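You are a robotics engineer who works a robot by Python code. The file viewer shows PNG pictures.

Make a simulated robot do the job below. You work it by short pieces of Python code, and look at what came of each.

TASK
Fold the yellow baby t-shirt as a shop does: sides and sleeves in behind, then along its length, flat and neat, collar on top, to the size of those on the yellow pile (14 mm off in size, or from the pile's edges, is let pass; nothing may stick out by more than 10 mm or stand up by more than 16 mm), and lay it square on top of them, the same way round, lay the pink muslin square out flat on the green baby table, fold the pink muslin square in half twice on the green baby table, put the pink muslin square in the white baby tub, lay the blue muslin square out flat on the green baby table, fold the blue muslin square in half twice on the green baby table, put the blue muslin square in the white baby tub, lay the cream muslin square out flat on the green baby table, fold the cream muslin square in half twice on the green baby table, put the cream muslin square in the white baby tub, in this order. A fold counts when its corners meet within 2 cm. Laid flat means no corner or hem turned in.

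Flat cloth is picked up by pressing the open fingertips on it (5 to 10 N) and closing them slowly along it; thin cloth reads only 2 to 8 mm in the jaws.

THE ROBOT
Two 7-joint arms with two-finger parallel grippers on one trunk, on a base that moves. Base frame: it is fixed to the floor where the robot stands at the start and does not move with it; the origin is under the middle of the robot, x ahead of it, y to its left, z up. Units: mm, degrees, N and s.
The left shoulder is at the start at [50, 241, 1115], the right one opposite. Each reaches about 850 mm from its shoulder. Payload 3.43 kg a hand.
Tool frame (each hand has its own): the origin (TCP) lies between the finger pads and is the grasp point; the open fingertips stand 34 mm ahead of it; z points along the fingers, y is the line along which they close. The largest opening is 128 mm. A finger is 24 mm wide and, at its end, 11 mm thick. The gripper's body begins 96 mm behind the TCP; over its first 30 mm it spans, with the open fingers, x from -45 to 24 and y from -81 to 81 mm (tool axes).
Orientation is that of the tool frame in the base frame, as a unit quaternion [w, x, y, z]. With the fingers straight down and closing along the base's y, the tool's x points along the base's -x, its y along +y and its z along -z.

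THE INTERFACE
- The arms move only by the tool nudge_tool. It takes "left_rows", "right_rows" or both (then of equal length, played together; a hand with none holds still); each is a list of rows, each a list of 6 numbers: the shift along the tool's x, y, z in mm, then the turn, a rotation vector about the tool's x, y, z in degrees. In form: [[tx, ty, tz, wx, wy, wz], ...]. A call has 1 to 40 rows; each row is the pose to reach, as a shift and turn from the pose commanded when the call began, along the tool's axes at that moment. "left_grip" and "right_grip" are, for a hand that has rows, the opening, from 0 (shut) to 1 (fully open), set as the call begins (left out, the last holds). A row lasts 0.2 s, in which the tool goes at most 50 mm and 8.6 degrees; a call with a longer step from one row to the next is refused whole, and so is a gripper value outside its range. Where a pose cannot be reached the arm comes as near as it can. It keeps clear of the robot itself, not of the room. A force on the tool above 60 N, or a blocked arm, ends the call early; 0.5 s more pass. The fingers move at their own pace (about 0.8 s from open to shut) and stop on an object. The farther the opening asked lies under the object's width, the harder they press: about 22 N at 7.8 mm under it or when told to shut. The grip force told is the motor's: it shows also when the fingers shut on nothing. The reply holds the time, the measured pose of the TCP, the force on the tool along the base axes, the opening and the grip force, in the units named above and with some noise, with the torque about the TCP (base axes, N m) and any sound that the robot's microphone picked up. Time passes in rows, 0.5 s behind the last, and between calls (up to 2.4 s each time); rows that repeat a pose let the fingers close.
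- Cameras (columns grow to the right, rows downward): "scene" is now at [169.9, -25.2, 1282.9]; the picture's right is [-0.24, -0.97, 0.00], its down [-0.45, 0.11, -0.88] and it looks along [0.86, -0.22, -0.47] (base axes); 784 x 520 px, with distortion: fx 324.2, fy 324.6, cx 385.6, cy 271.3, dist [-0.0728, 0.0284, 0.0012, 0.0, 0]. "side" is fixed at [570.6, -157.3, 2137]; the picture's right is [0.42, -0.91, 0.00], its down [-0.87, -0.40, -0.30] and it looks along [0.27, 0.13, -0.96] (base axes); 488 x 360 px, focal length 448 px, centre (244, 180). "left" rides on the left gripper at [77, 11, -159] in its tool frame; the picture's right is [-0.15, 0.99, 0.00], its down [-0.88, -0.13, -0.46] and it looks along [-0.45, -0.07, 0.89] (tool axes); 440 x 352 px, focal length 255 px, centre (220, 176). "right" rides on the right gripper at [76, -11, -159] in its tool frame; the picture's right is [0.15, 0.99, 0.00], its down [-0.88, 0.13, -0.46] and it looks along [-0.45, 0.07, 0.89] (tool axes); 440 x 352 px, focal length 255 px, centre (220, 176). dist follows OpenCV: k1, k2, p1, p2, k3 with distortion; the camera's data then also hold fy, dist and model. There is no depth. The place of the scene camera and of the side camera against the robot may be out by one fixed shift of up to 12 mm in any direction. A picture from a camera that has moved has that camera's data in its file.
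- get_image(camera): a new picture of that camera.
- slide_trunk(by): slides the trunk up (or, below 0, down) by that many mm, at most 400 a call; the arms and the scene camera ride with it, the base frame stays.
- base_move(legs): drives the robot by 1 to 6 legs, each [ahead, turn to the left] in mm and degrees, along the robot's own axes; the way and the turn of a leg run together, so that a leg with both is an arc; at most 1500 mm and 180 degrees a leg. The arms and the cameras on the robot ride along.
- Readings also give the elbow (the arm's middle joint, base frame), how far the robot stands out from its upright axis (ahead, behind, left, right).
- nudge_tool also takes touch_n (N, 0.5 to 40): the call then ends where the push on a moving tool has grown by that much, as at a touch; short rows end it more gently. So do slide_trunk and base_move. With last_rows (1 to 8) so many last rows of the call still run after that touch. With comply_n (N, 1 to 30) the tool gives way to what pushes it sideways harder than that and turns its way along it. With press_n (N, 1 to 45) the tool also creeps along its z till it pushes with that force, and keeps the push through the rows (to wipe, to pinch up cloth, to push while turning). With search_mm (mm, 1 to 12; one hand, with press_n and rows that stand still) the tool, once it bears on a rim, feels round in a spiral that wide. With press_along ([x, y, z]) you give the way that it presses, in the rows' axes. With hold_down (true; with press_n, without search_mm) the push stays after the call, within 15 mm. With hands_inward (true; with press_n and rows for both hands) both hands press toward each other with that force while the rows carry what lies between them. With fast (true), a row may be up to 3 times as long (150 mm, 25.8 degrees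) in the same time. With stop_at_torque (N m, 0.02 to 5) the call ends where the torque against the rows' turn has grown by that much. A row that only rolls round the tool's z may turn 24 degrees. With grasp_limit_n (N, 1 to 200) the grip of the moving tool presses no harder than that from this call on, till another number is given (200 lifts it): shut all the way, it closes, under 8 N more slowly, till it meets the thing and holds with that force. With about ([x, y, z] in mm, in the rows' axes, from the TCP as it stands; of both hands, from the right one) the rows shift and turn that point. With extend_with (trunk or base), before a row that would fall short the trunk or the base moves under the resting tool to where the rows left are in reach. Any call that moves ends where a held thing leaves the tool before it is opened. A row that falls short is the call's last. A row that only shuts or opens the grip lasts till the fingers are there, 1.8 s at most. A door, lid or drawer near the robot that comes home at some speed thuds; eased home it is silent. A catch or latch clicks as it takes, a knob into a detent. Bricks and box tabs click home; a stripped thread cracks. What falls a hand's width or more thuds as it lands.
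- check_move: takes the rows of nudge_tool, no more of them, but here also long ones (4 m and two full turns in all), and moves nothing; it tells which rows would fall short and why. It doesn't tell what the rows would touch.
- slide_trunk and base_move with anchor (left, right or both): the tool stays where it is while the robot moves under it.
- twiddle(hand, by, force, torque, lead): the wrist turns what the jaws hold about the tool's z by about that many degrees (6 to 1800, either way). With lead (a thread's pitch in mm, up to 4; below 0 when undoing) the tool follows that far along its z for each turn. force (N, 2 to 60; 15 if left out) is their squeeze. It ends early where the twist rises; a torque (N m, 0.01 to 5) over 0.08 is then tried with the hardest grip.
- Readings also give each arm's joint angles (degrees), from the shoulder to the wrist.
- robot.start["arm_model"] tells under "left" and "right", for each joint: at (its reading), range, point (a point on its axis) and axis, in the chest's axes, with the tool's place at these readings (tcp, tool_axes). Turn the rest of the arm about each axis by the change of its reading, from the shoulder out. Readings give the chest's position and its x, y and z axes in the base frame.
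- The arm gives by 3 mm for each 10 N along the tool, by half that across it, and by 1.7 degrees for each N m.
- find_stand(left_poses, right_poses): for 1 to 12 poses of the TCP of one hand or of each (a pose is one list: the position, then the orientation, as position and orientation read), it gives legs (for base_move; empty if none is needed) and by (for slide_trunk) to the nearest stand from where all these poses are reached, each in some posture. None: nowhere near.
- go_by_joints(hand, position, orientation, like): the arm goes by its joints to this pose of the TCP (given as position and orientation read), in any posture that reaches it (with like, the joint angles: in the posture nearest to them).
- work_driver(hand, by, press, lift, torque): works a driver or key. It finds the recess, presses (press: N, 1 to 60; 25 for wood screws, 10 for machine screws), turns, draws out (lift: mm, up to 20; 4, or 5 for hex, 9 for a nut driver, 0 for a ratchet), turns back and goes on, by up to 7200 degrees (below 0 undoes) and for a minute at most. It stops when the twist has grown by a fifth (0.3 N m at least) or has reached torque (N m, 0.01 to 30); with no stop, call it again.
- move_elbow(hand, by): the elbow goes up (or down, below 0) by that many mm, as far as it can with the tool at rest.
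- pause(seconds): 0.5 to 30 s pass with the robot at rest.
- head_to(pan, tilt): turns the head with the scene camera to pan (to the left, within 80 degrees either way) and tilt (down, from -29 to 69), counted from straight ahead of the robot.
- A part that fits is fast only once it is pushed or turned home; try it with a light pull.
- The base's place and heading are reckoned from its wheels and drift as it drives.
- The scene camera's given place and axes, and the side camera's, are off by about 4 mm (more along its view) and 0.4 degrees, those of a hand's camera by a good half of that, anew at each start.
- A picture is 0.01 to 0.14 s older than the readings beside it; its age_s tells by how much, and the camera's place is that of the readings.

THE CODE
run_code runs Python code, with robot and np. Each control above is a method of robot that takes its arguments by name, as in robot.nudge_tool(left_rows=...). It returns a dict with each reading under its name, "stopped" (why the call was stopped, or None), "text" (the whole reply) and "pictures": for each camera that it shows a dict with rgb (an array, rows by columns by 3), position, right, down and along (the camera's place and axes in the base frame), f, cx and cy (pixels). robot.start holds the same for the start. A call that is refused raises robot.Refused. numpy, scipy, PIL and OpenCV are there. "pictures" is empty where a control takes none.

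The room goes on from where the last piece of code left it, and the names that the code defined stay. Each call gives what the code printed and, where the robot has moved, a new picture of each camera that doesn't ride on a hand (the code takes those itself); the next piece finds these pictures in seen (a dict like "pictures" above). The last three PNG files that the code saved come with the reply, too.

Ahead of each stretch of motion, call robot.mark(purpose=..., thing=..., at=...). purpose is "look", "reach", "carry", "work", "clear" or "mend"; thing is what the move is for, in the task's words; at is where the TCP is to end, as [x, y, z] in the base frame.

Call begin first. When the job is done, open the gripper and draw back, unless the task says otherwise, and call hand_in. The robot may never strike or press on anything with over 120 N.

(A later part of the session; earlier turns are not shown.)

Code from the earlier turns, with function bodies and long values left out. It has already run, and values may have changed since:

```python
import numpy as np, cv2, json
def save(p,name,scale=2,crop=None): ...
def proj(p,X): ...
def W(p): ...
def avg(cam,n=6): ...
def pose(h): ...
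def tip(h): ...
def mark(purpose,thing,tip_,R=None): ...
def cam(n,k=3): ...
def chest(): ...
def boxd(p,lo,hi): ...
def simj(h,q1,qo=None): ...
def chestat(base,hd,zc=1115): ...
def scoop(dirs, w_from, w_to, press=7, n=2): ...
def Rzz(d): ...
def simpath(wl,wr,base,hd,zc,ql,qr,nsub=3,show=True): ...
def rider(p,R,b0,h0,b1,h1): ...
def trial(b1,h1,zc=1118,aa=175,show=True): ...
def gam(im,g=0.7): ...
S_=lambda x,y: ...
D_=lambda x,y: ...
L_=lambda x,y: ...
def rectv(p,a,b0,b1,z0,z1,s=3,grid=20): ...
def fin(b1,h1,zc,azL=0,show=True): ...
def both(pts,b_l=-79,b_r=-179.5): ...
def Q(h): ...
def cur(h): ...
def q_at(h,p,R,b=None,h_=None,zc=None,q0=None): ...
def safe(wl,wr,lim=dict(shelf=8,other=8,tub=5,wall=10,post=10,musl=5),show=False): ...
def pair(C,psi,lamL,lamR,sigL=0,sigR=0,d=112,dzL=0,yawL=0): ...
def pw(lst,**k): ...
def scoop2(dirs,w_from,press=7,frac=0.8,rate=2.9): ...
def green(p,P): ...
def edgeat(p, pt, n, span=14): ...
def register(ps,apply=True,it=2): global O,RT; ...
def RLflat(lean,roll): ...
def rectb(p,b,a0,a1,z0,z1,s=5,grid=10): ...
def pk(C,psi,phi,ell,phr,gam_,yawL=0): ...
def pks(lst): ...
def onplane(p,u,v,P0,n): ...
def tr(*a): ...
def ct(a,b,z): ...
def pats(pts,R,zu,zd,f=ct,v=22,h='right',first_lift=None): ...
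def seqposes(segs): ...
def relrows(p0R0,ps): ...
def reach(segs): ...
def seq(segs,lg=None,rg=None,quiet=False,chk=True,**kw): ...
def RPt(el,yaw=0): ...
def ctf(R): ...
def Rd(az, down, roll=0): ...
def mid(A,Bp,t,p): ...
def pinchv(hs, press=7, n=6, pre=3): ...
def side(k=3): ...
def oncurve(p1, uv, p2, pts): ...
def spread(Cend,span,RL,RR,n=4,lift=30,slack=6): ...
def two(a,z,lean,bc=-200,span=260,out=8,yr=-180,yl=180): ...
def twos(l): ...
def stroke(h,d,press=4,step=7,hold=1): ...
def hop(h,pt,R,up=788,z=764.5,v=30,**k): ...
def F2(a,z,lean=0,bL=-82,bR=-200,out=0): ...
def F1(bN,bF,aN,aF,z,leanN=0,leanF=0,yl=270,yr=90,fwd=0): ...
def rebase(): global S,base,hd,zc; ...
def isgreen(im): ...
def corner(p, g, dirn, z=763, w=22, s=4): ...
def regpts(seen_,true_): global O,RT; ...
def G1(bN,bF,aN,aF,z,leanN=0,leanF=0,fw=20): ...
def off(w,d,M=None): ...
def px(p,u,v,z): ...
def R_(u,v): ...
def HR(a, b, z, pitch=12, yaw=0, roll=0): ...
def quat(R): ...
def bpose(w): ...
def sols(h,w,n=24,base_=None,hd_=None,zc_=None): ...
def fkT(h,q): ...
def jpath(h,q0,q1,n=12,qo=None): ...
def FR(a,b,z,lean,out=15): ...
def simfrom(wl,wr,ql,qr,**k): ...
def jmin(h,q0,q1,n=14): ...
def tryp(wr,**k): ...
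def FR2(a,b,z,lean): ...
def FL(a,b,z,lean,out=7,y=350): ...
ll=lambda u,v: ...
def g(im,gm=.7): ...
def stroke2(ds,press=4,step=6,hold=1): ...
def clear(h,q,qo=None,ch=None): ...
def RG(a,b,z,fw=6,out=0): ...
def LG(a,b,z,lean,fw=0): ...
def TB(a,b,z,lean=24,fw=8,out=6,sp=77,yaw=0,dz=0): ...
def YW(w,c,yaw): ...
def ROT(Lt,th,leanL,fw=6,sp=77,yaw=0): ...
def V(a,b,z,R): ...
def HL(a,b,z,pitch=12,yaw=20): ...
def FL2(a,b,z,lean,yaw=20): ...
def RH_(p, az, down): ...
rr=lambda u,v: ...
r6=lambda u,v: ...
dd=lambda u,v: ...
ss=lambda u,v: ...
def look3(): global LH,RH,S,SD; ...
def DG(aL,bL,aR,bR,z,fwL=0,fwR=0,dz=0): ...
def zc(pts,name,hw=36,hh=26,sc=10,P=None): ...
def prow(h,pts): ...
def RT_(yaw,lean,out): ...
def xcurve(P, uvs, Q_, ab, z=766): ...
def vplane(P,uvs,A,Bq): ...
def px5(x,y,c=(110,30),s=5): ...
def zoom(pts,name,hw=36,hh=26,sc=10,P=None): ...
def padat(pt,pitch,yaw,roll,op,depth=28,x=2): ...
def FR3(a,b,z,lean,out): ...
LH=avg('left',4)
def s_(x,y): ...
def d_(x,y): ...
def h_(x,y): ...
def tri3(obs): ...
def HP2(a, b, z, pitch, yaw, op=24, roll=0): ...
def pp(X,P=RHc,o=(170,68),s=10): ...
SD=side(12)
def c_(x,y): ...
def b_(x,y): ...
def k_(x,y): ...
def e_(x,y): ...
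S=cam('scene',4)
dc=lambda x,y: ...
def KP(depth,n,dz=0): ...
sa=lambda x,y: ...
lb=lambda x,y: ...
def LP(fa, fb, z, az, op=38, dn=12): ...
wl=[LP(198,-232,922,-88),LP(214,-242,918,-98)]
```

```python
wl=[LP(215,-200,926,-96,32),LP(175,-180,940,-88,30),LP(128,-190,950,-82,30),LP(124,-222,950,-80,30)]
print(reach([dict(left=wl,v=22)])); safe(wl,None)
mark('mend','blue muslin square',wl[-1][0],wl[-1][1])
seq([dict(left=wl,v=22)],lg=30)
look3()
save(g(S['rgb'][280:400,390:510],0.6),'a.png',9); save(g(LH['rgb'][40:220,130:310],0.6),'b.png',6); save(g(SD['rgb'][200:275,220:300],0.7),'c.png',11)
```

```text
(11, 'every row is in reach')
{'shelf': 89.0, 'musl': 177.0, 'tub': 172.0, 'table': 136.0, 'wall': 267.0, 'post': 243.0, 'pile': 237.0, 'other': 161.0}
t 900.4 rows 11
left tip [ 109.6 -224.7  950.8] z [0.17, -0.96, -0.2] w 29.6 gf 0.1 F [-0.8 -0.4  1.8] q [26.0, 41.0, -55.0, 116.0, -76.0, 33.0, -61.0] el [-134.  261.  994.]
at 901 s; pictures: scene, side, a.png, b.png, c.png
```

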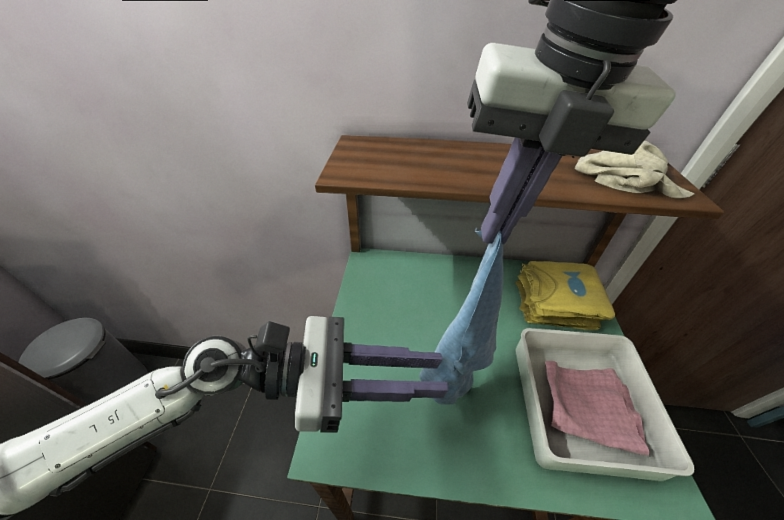

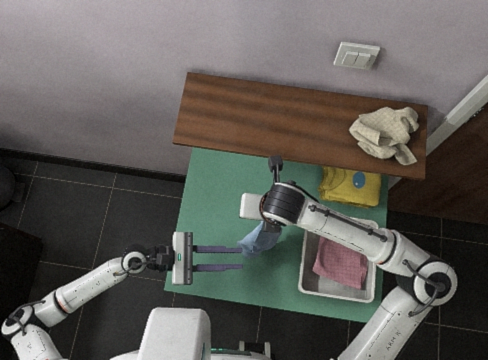

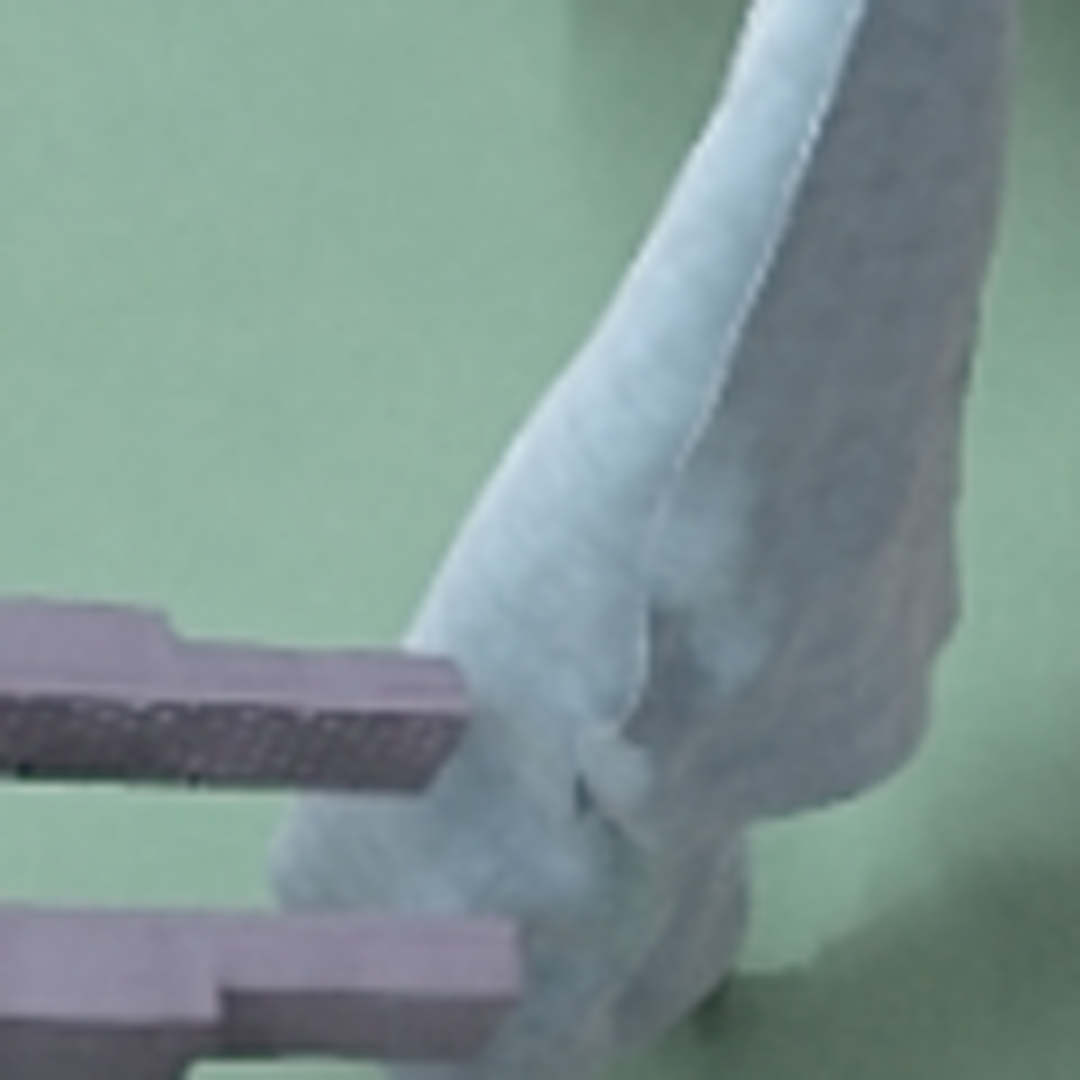

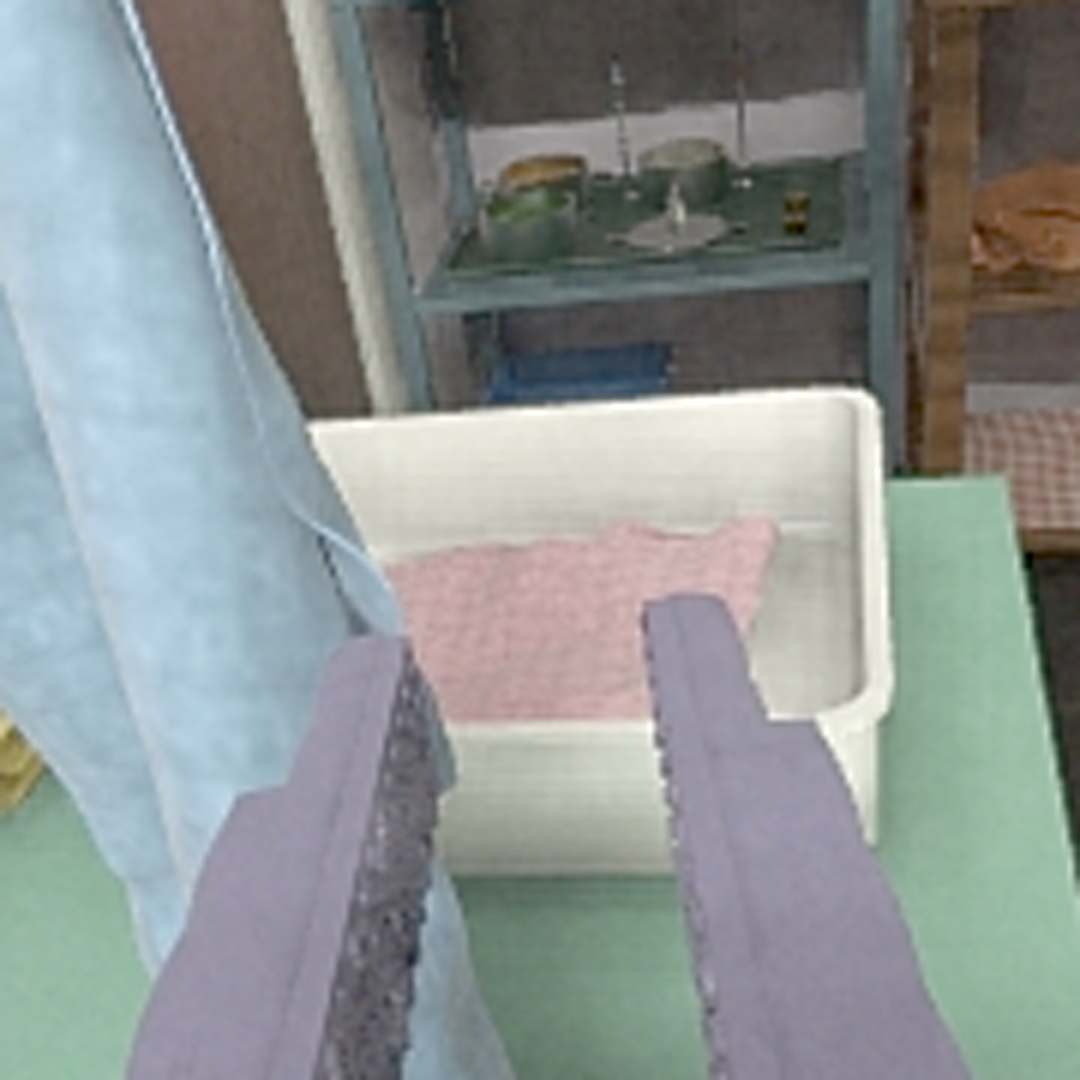

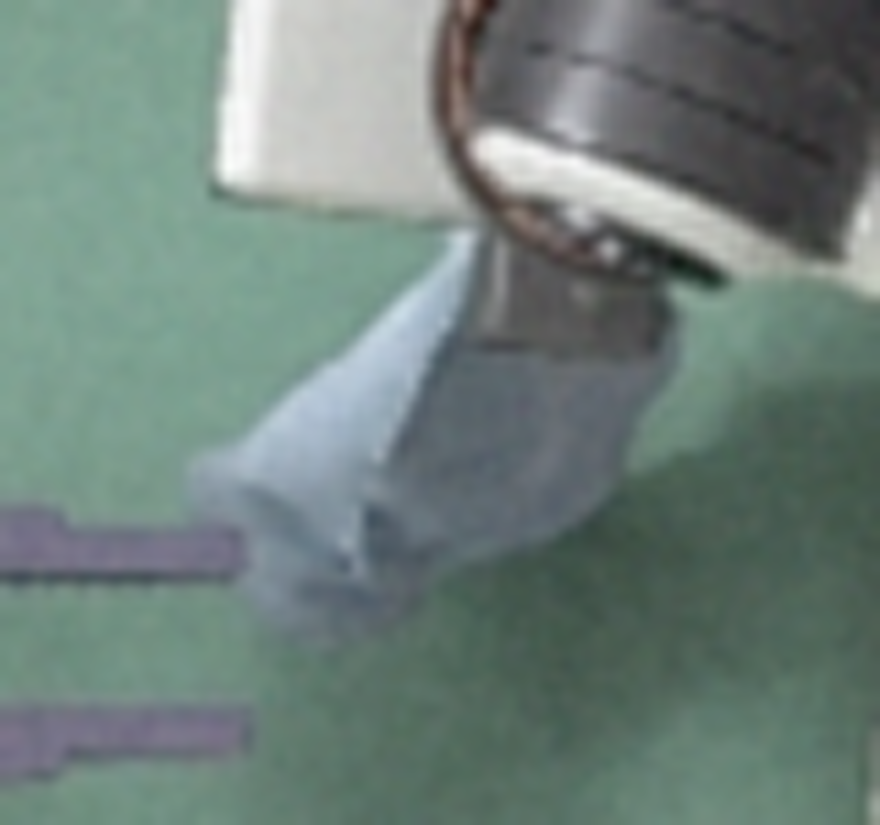

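```python
look3()
sa=lambda x,y:(390+x/9-0.5,280+y/9-0.5)
save(g(S['rgb'][335:385,440:490],0.7),'a.png',20); save(g(LH['rgb'][105:175,160:230],0.7),'b.png',14)
def epi(p1,uv,p2,curve):
    # best match of a point in p1 with a polyline in p2
    best=None
    for i in range(len(curve)-1):
        for t in np.linspace(0,1,21):
            q=np.array(curve[i])*(1-t)+np.array(curve[i+1])*t; X,e=tri3([(p1,uv),(p2,tuple(q))])
            if best is None or e[0]<best[1]: best=(X,e[0])
    return best
hemS=[sa(*x) for x in [(720,380),(680,470),(650,550),(648,620),(643,680),(615,735),(580,742)]]
for q in [(215,265),(262,440),(305,520),(350,548),(380,580),(400,625)]: print(q,epi(LH,lb(*q),S,hemS))
```

```text
(215, 265) (array([ 151. , -249.8,  999.8]), 0.1)
(262, 440) (array([ 150.8, -248.6,  975.2]), 0.1)
(305, 520) (array([ 148. , -249.5,  961.8]), 0.1)
(350, 548) (array([ 142.3, -249.6,  956.6]), 0.1)
(380, 580) (array([ 138.6, -249.3,  951. ]), 0.0)
(400, 625) (array([ 136.5, -247.6,  943.9]), 0.0)
at 902 s; pictures: a.png, b.png
```

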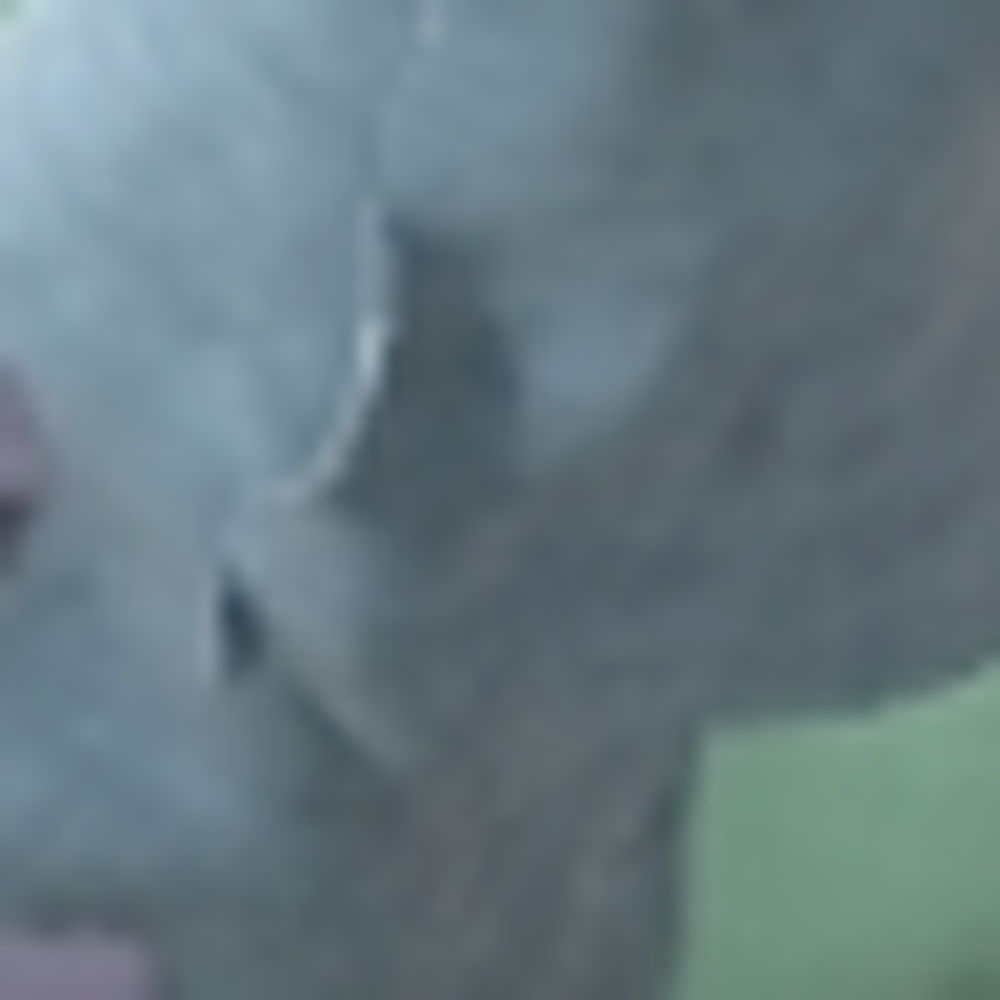

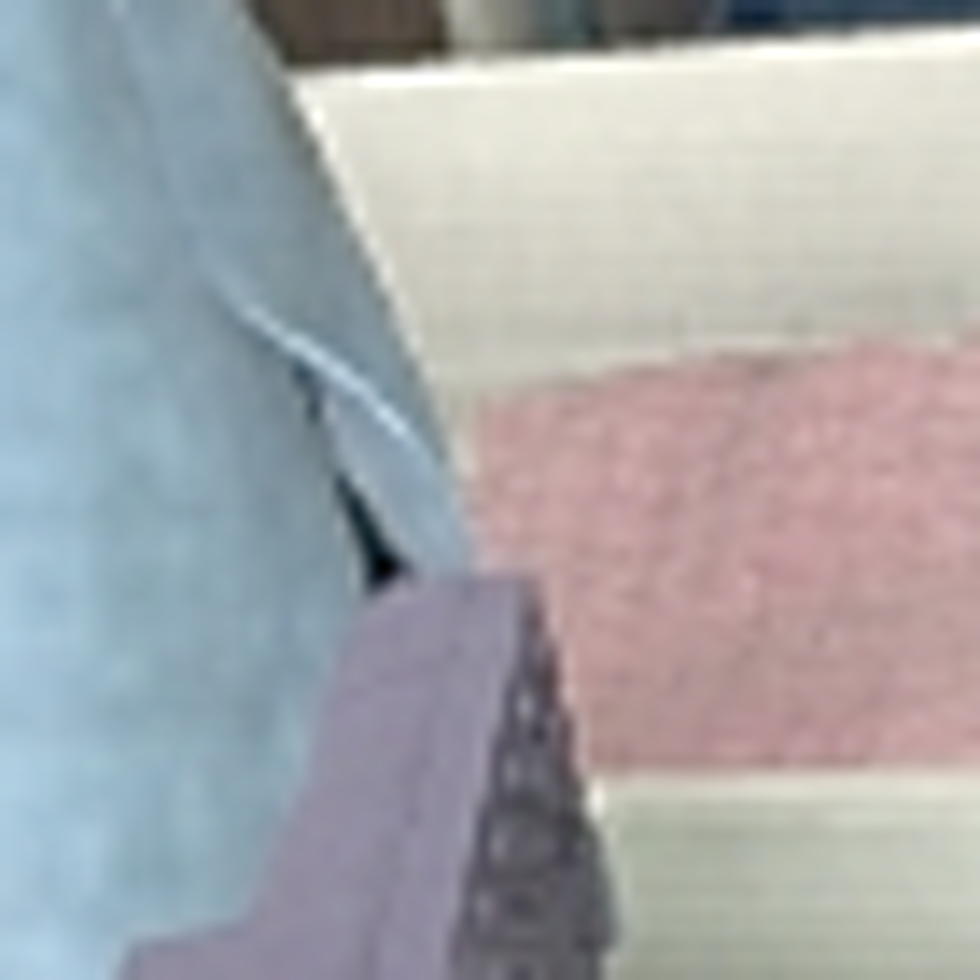

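```python
wl=[LP(130,-239,943,-80,30),LP(150,-242,943,-81,30),LP(170,-243,942,-83,30)]
seq([dict(left=wl,v=8)])
look3()
save(g(S['rgb'][280:400,390:510],0.6),'a.png',9); save(g(LH['rgb'][40:220,130:310],0.6),'b.png',6); save(g(SD['rgb'][200:275,220:300],0.7),'c.png',11)
```

```text
t 903.8 rows 10
left tip [ 154.9 -244.5  942. ] z [0.12, -0.97, -0.21] w 29.6 gf 0.0 F [-1.2  0.2  0.5] q [32.0, 32.0, -54.0, 102.0, -72.0, 41.0, -66.0] el [-95. 224. 984.]
at 904 s; pictures: scene, side, a.png, b.png, c.png
```

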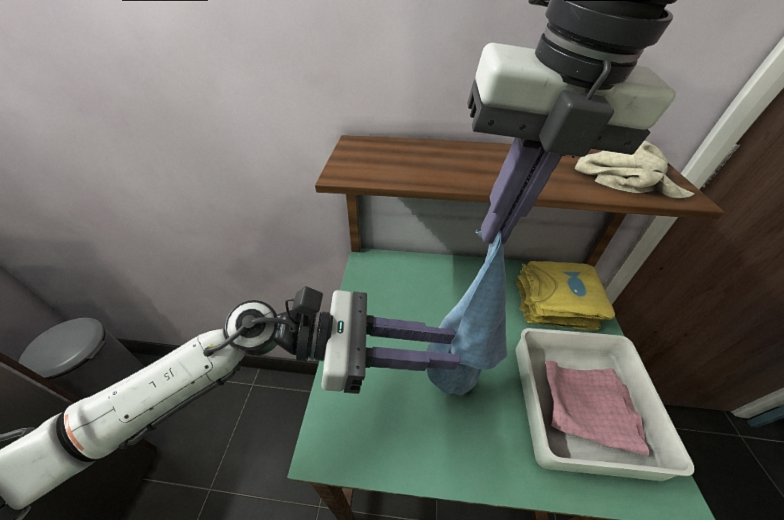

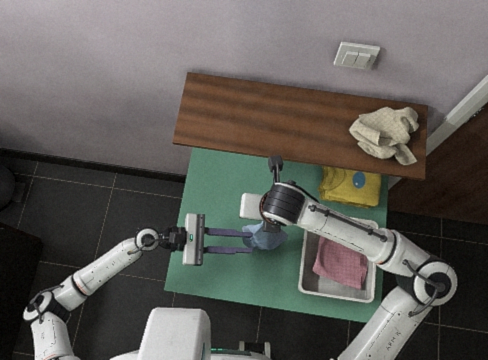

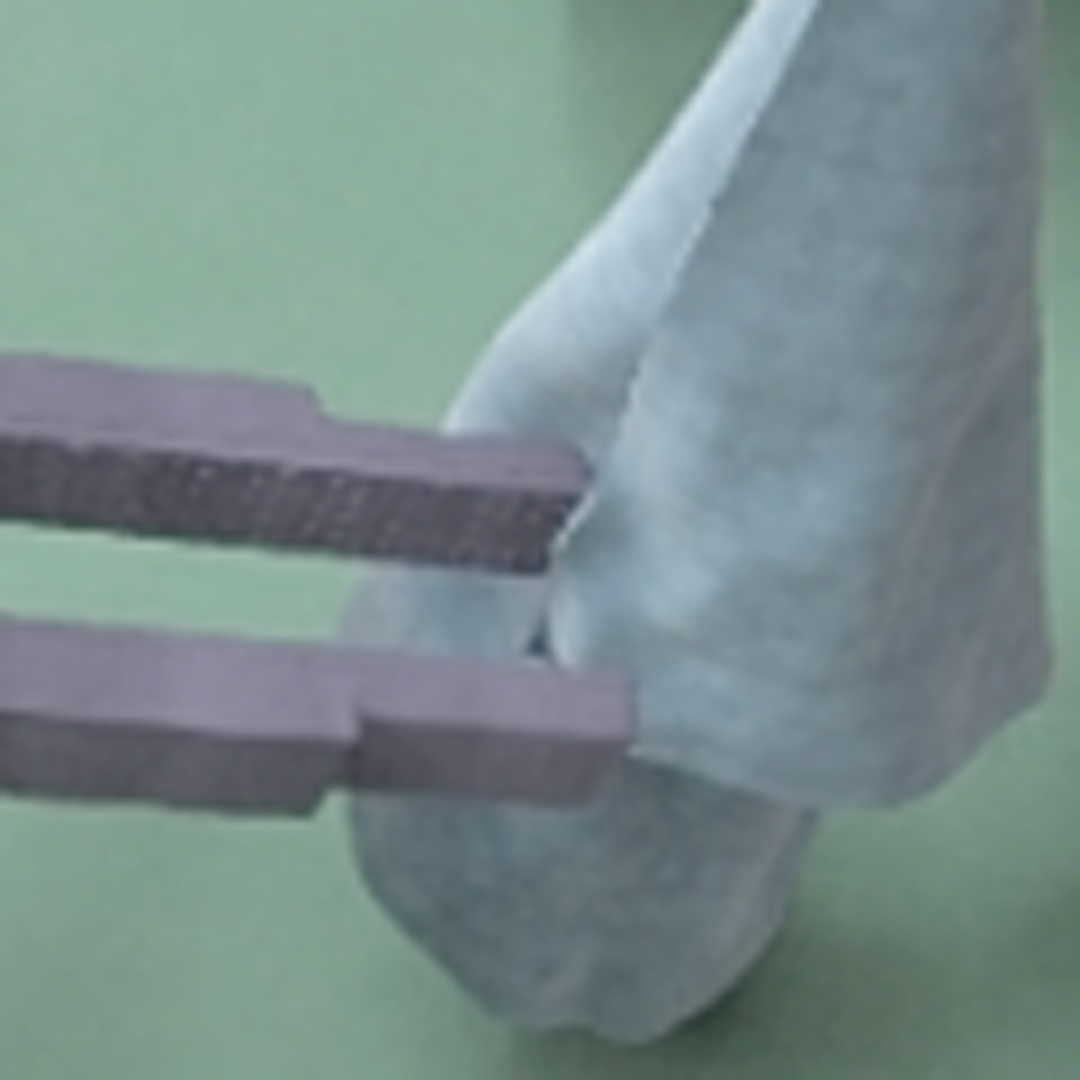

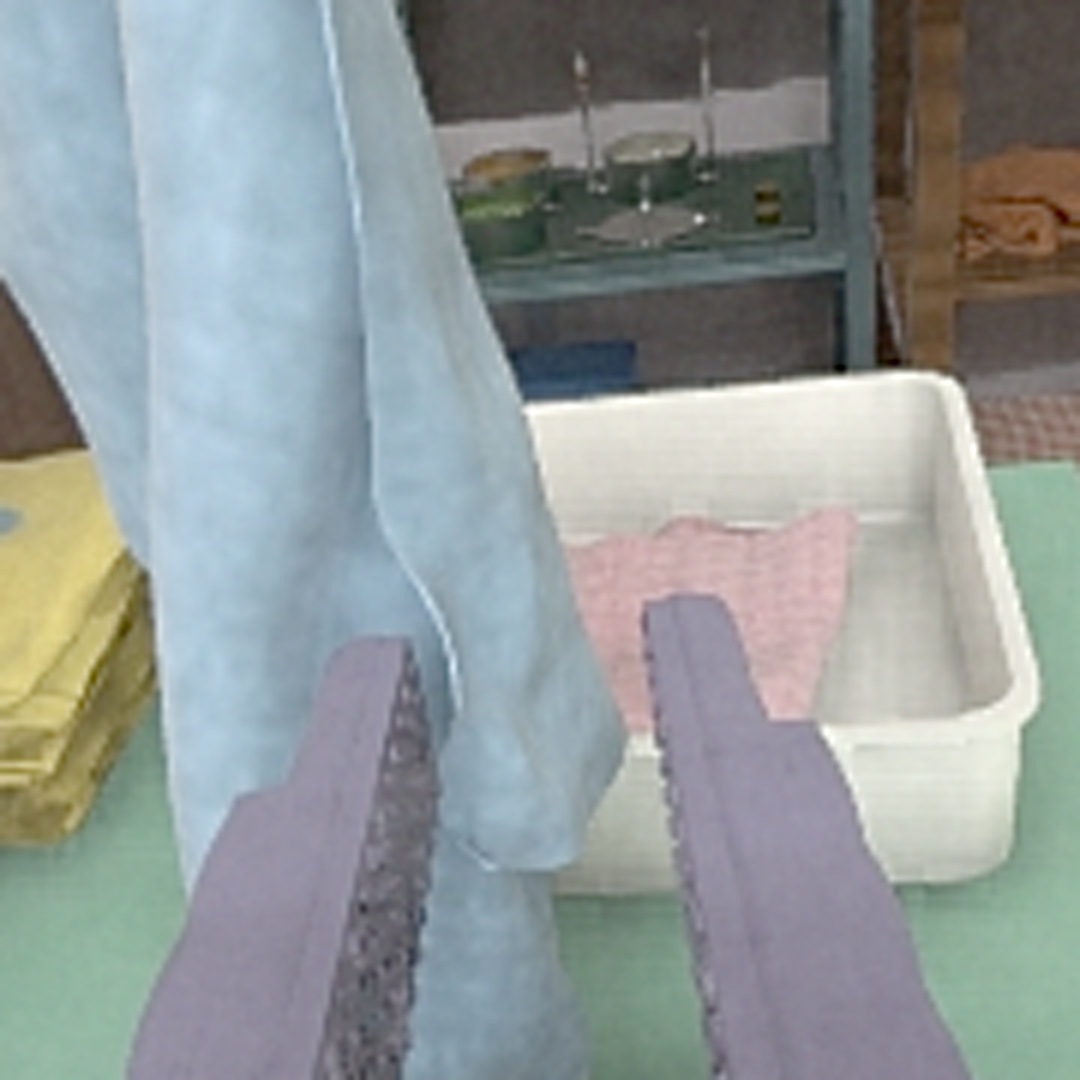

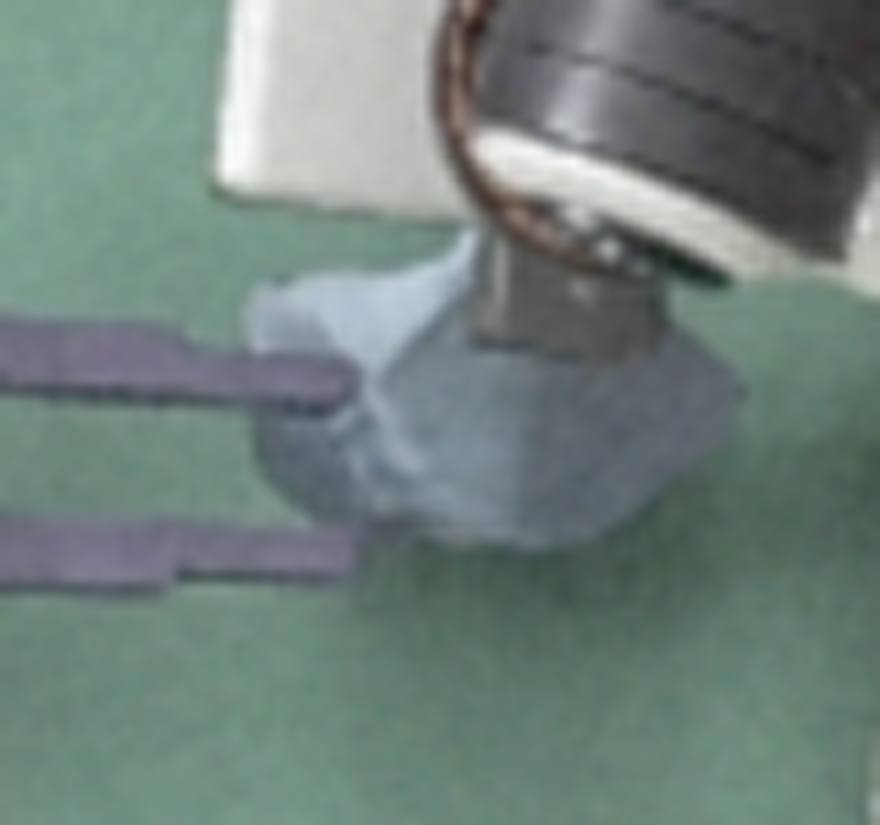

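```python
seq([dict(left=[LP(177,-272,937,-86,30)],v=45,ease=False)])
look3()
save(g(S['rgb'][280:400,400:520],0.6),'a.png',9); save(g(LH['rgb'][40:220,130:310],0.6),'b.png',6); save(g(SD['rgb'][200:275,220:300],0.7),'c.png',11)
```

```text
t 905.6 rows 2
left tip [ 161.8 -273.4  937.6] z [0.07, -0.98, -0.21] w 29.6 gf 0.1 F [-1.5  0.3  0.8] q [34.0, 26.0, -56.0, 96.0, -72.0, 43.0, -68.0] el [-74. 197. 979.]
at 906 s; pictures: scene, side, a.png, b.png, c.png
```

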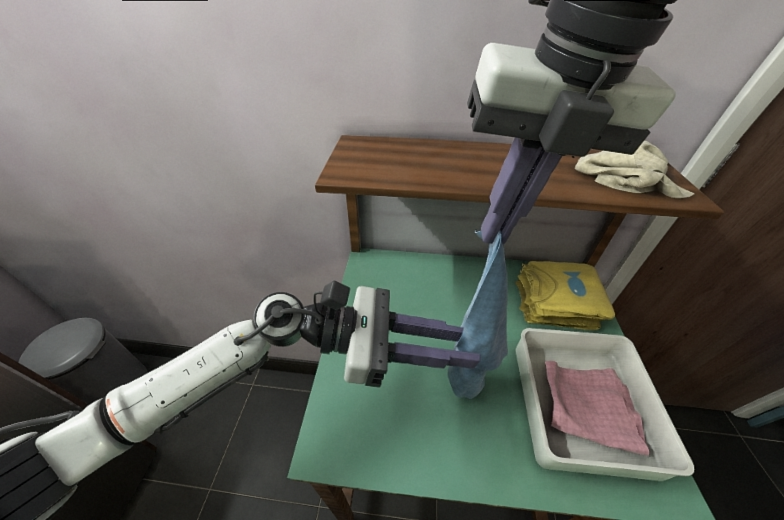

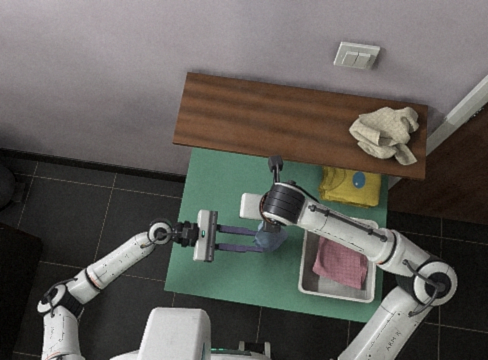

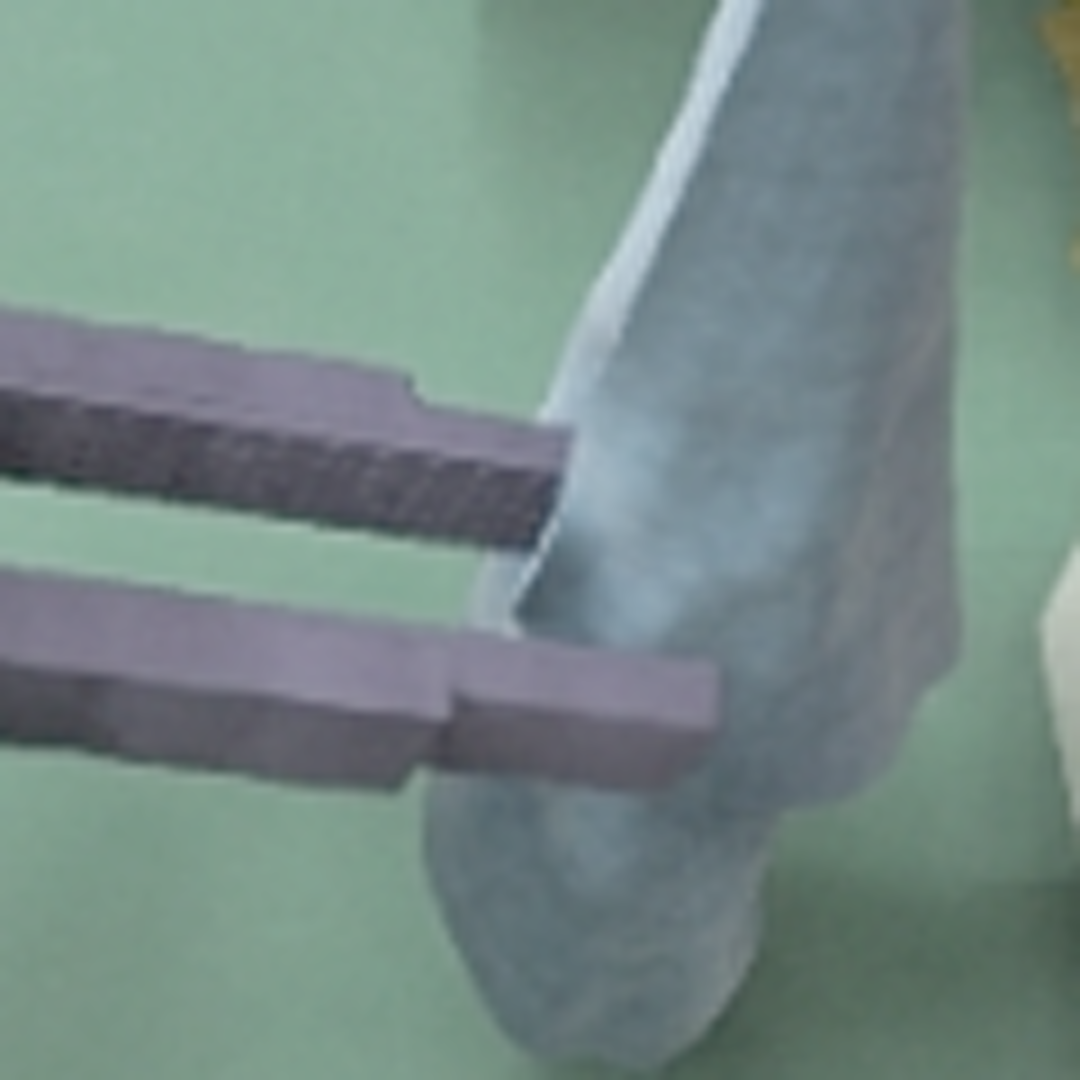

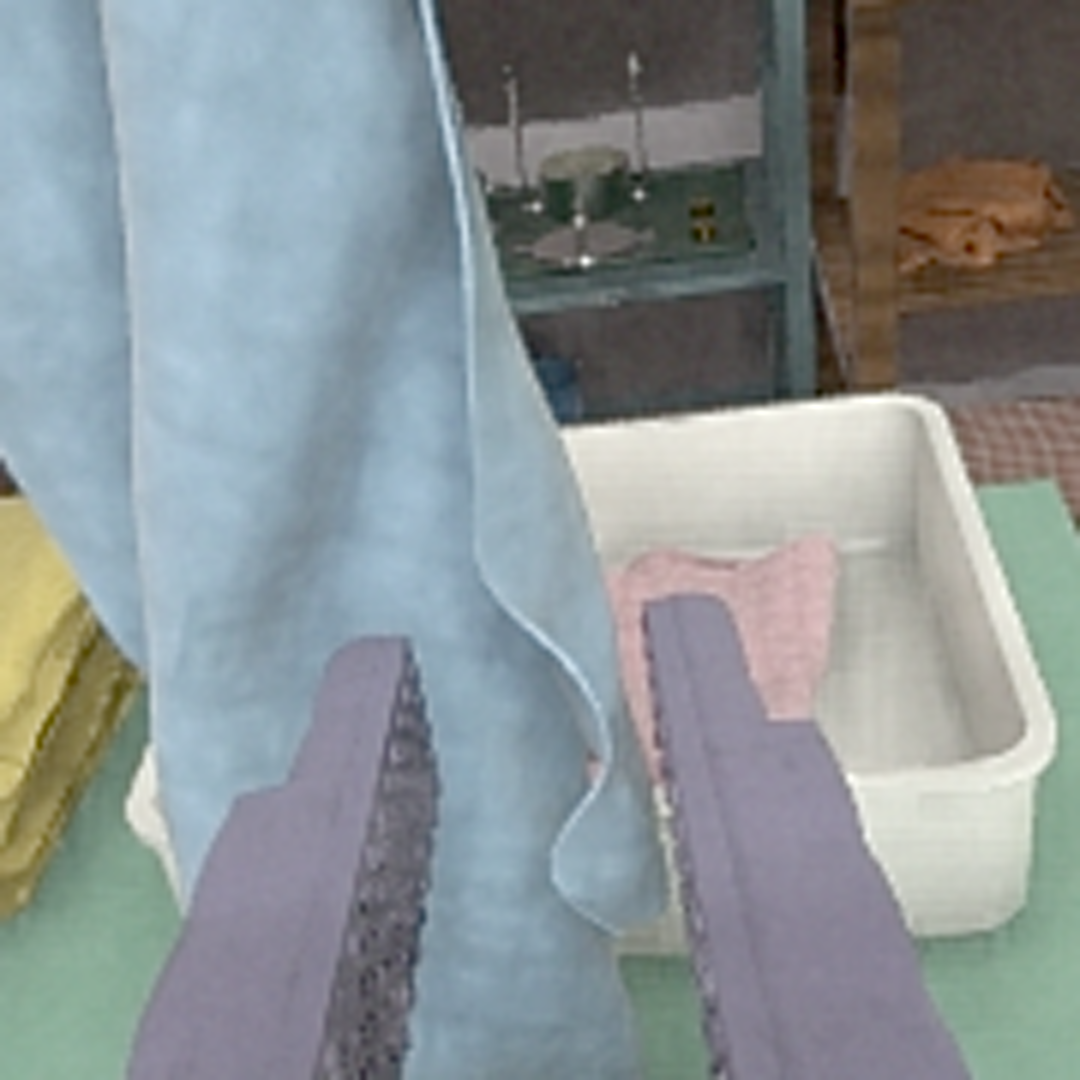

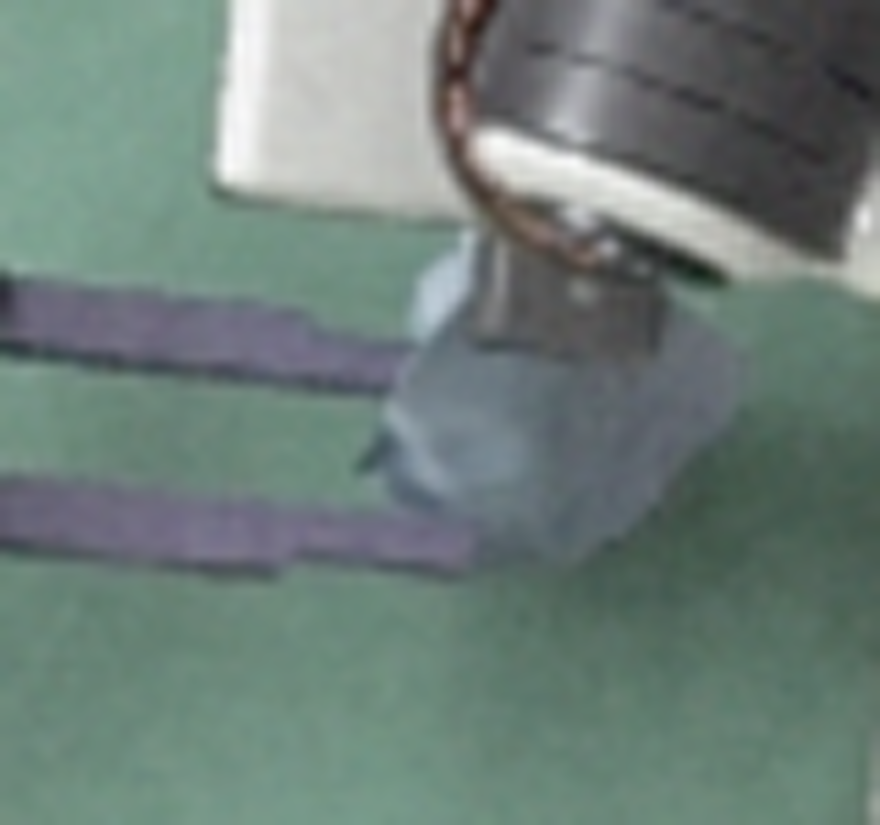

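```python
LH=avg('left',8); S=cam('scene',8); SD=side(8)
save(g(LH['rgb'][130:215,190:260],0.8),'a.png',13); save(g(S['rgb'][320:380,435:495],0.7),'b.png',16); save(g(SD['rgb'][225:260,240:275],0.7),'c.png',24)
```

```text
at 907 s; pictures: a.png, b.png, c.png
```

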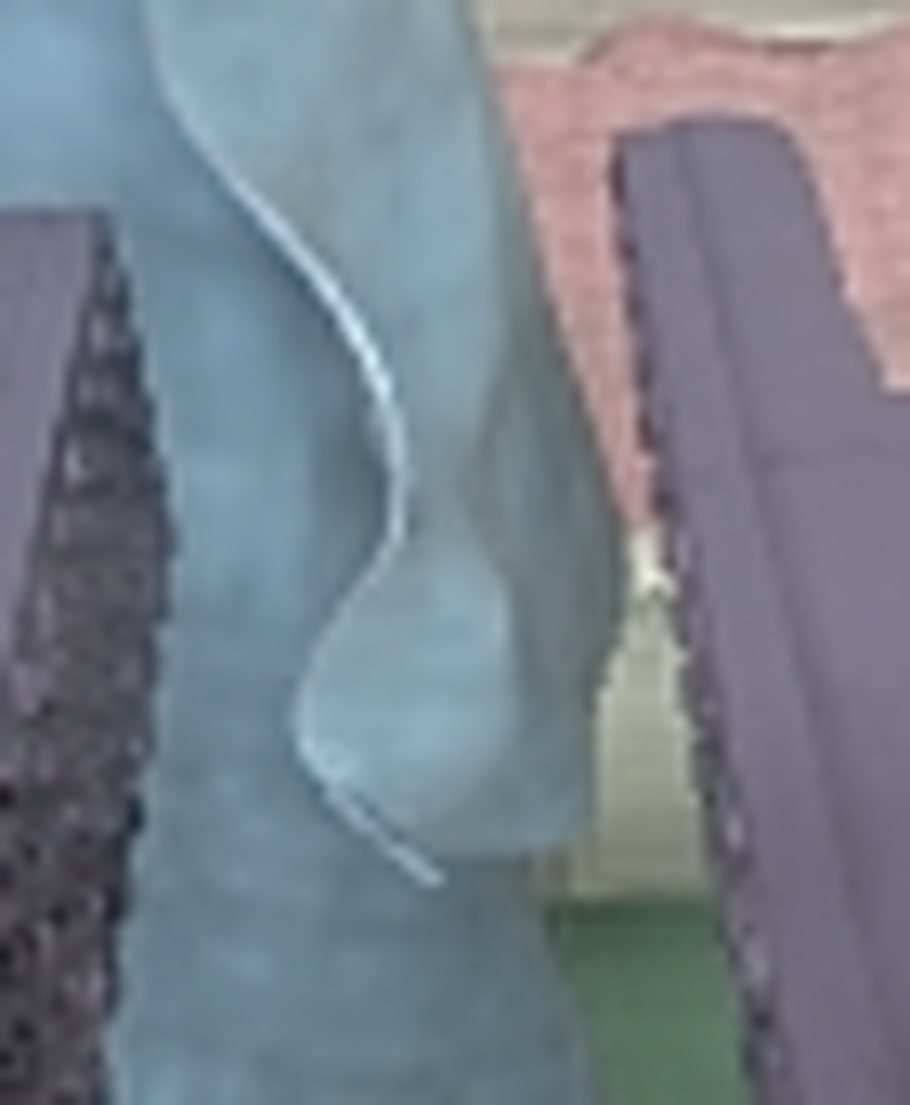

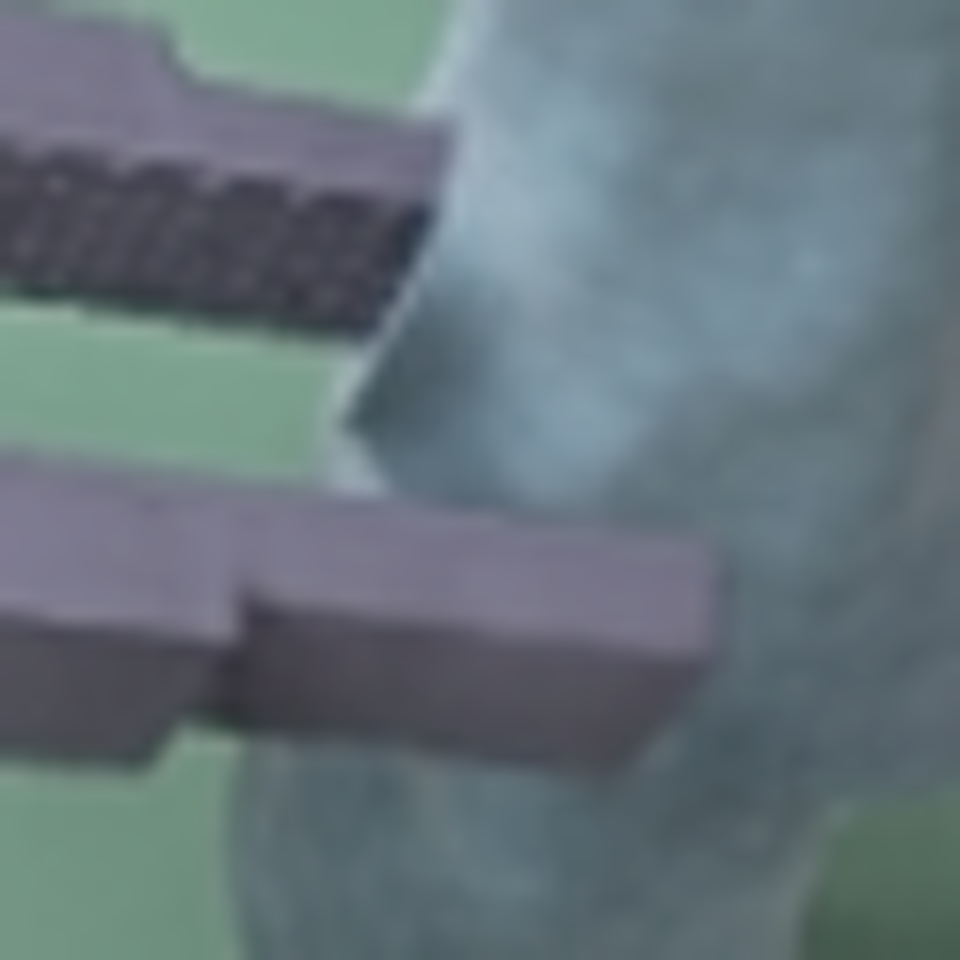

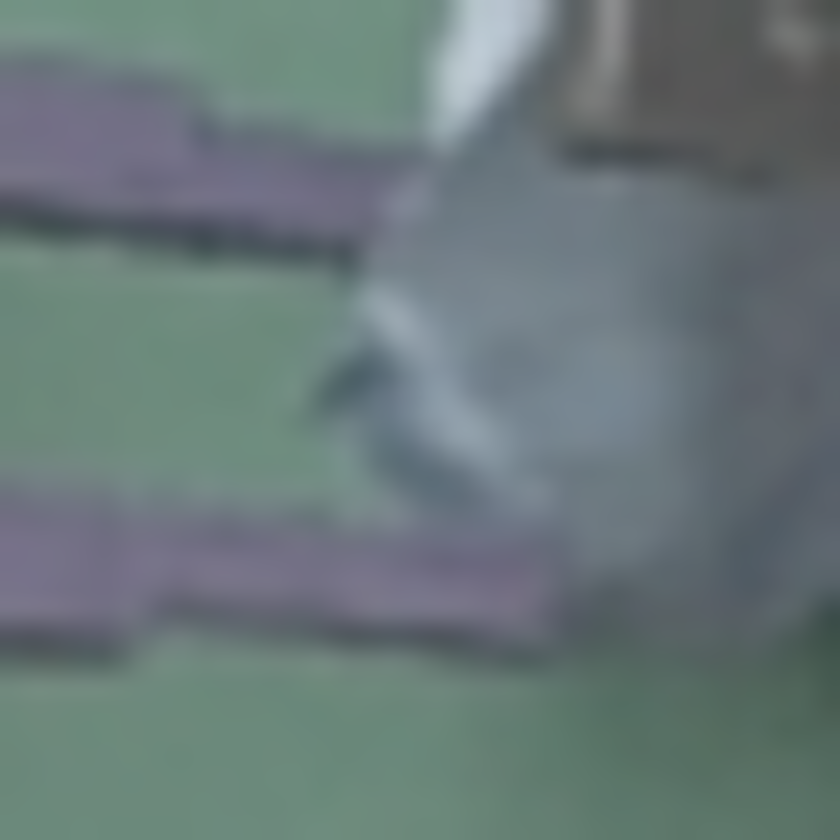

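```python
la=lambda x,y:(190+x/13-0.5,130+y/13-0.5); sb=lambda x,y:(435+x/16-0.5,320+y/16-0.5); dd=lambda x,y:(240+x/24-0.5,225+y/24-0.5)
p,R=pose('left'); tl=tip('left')
def rel(X): return (R.T@(np.array(X)-tl)).round(1)
X,e=tri3([(LH,la(440,882)),(SD,dd(305,420))]); print('tip',X,e,rel(X))
hemS=[sb(*x) for x in [(490,60),(440,215),(400,310),(345,425),(325,470)]]
for q in [(150,50),(240,195),(340,310),(400,470),(350,600),(300,720)]:
    X,e=epi(LH,la(*q),S,hemS); print(q,X,e,rel(X))
# offset of SD against the hand: near fingertip
print(proj(SD,W(tl+R@np.array([12,20,0])))[0],proj(SD,W(tl+R@np.array([12,-20,0])))[0],dd(555,575))
```

```text
tip [ 162.5 -247.8  909.7] [0.2, 0.2] [-32.6  -2.6 -19.1]
(150, 50) [ 170.  -251.6  967.5] 0.0 [ 24.8  -9.7 -26.9]
(240, 195) [ 166.6 -250.1  959.1] 0.1 [ 16.3  -6.4 -26.9]
(340, 310) [ 162.  -247.7  952.7] 0.1 [  9.4  -2.  -28.2]
(400, 470) [ 160.1 -246.   943. ] 0.1 [ -0.5  -0.3 -28. ]
(350, 600) [ 164.4 -247.   933.3] 0.1 [ -9.7  -4.5 -24.7]
(300, 720) [ 169.  -248.1  923.6] 0.0 [-18.8  -9.1 -21.3]
[262.5 248.8] [263.4 233.8] (262.625, 248.45833333333334)
at 907 s; pictures: none, as the robot has not moved
```

```python
c=cur('left'); n_=-R[:,1]
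d1=(c[0]-23*R[:,0]+1*R[:,2],c[1]); d2=(d1[0]+9*n_,c[1])
seq([dict(left=[d1],v=9)],quiet=True)
LH=avg('left',2); save(g(LH['rgb'][100:215,170:280],0.8),'c.png',8)
seq([dict(left=[d2],v=4,hold=2)],lg=0)
look3()
save(g(S['rgb'][280:400,400:520],0.6),'a.png',9); save(g(LH['rgb'][40:220,130:310],0.6),'b.png',6)
```

```text
t 910.4 rows 7
left tip [ 170.6 -268.8  915.3] z [0.07, -0.98, -0.21] w 2.0 gf 21.6 F [0.2 1.2 0.7] q [33.0, 25.0, -55.0, 91.0, -70.0, 45.0, -74.0] el [-77. 189. 973.]
at 911 s; pictures: scene, side, c.png, a.png, b.png
```

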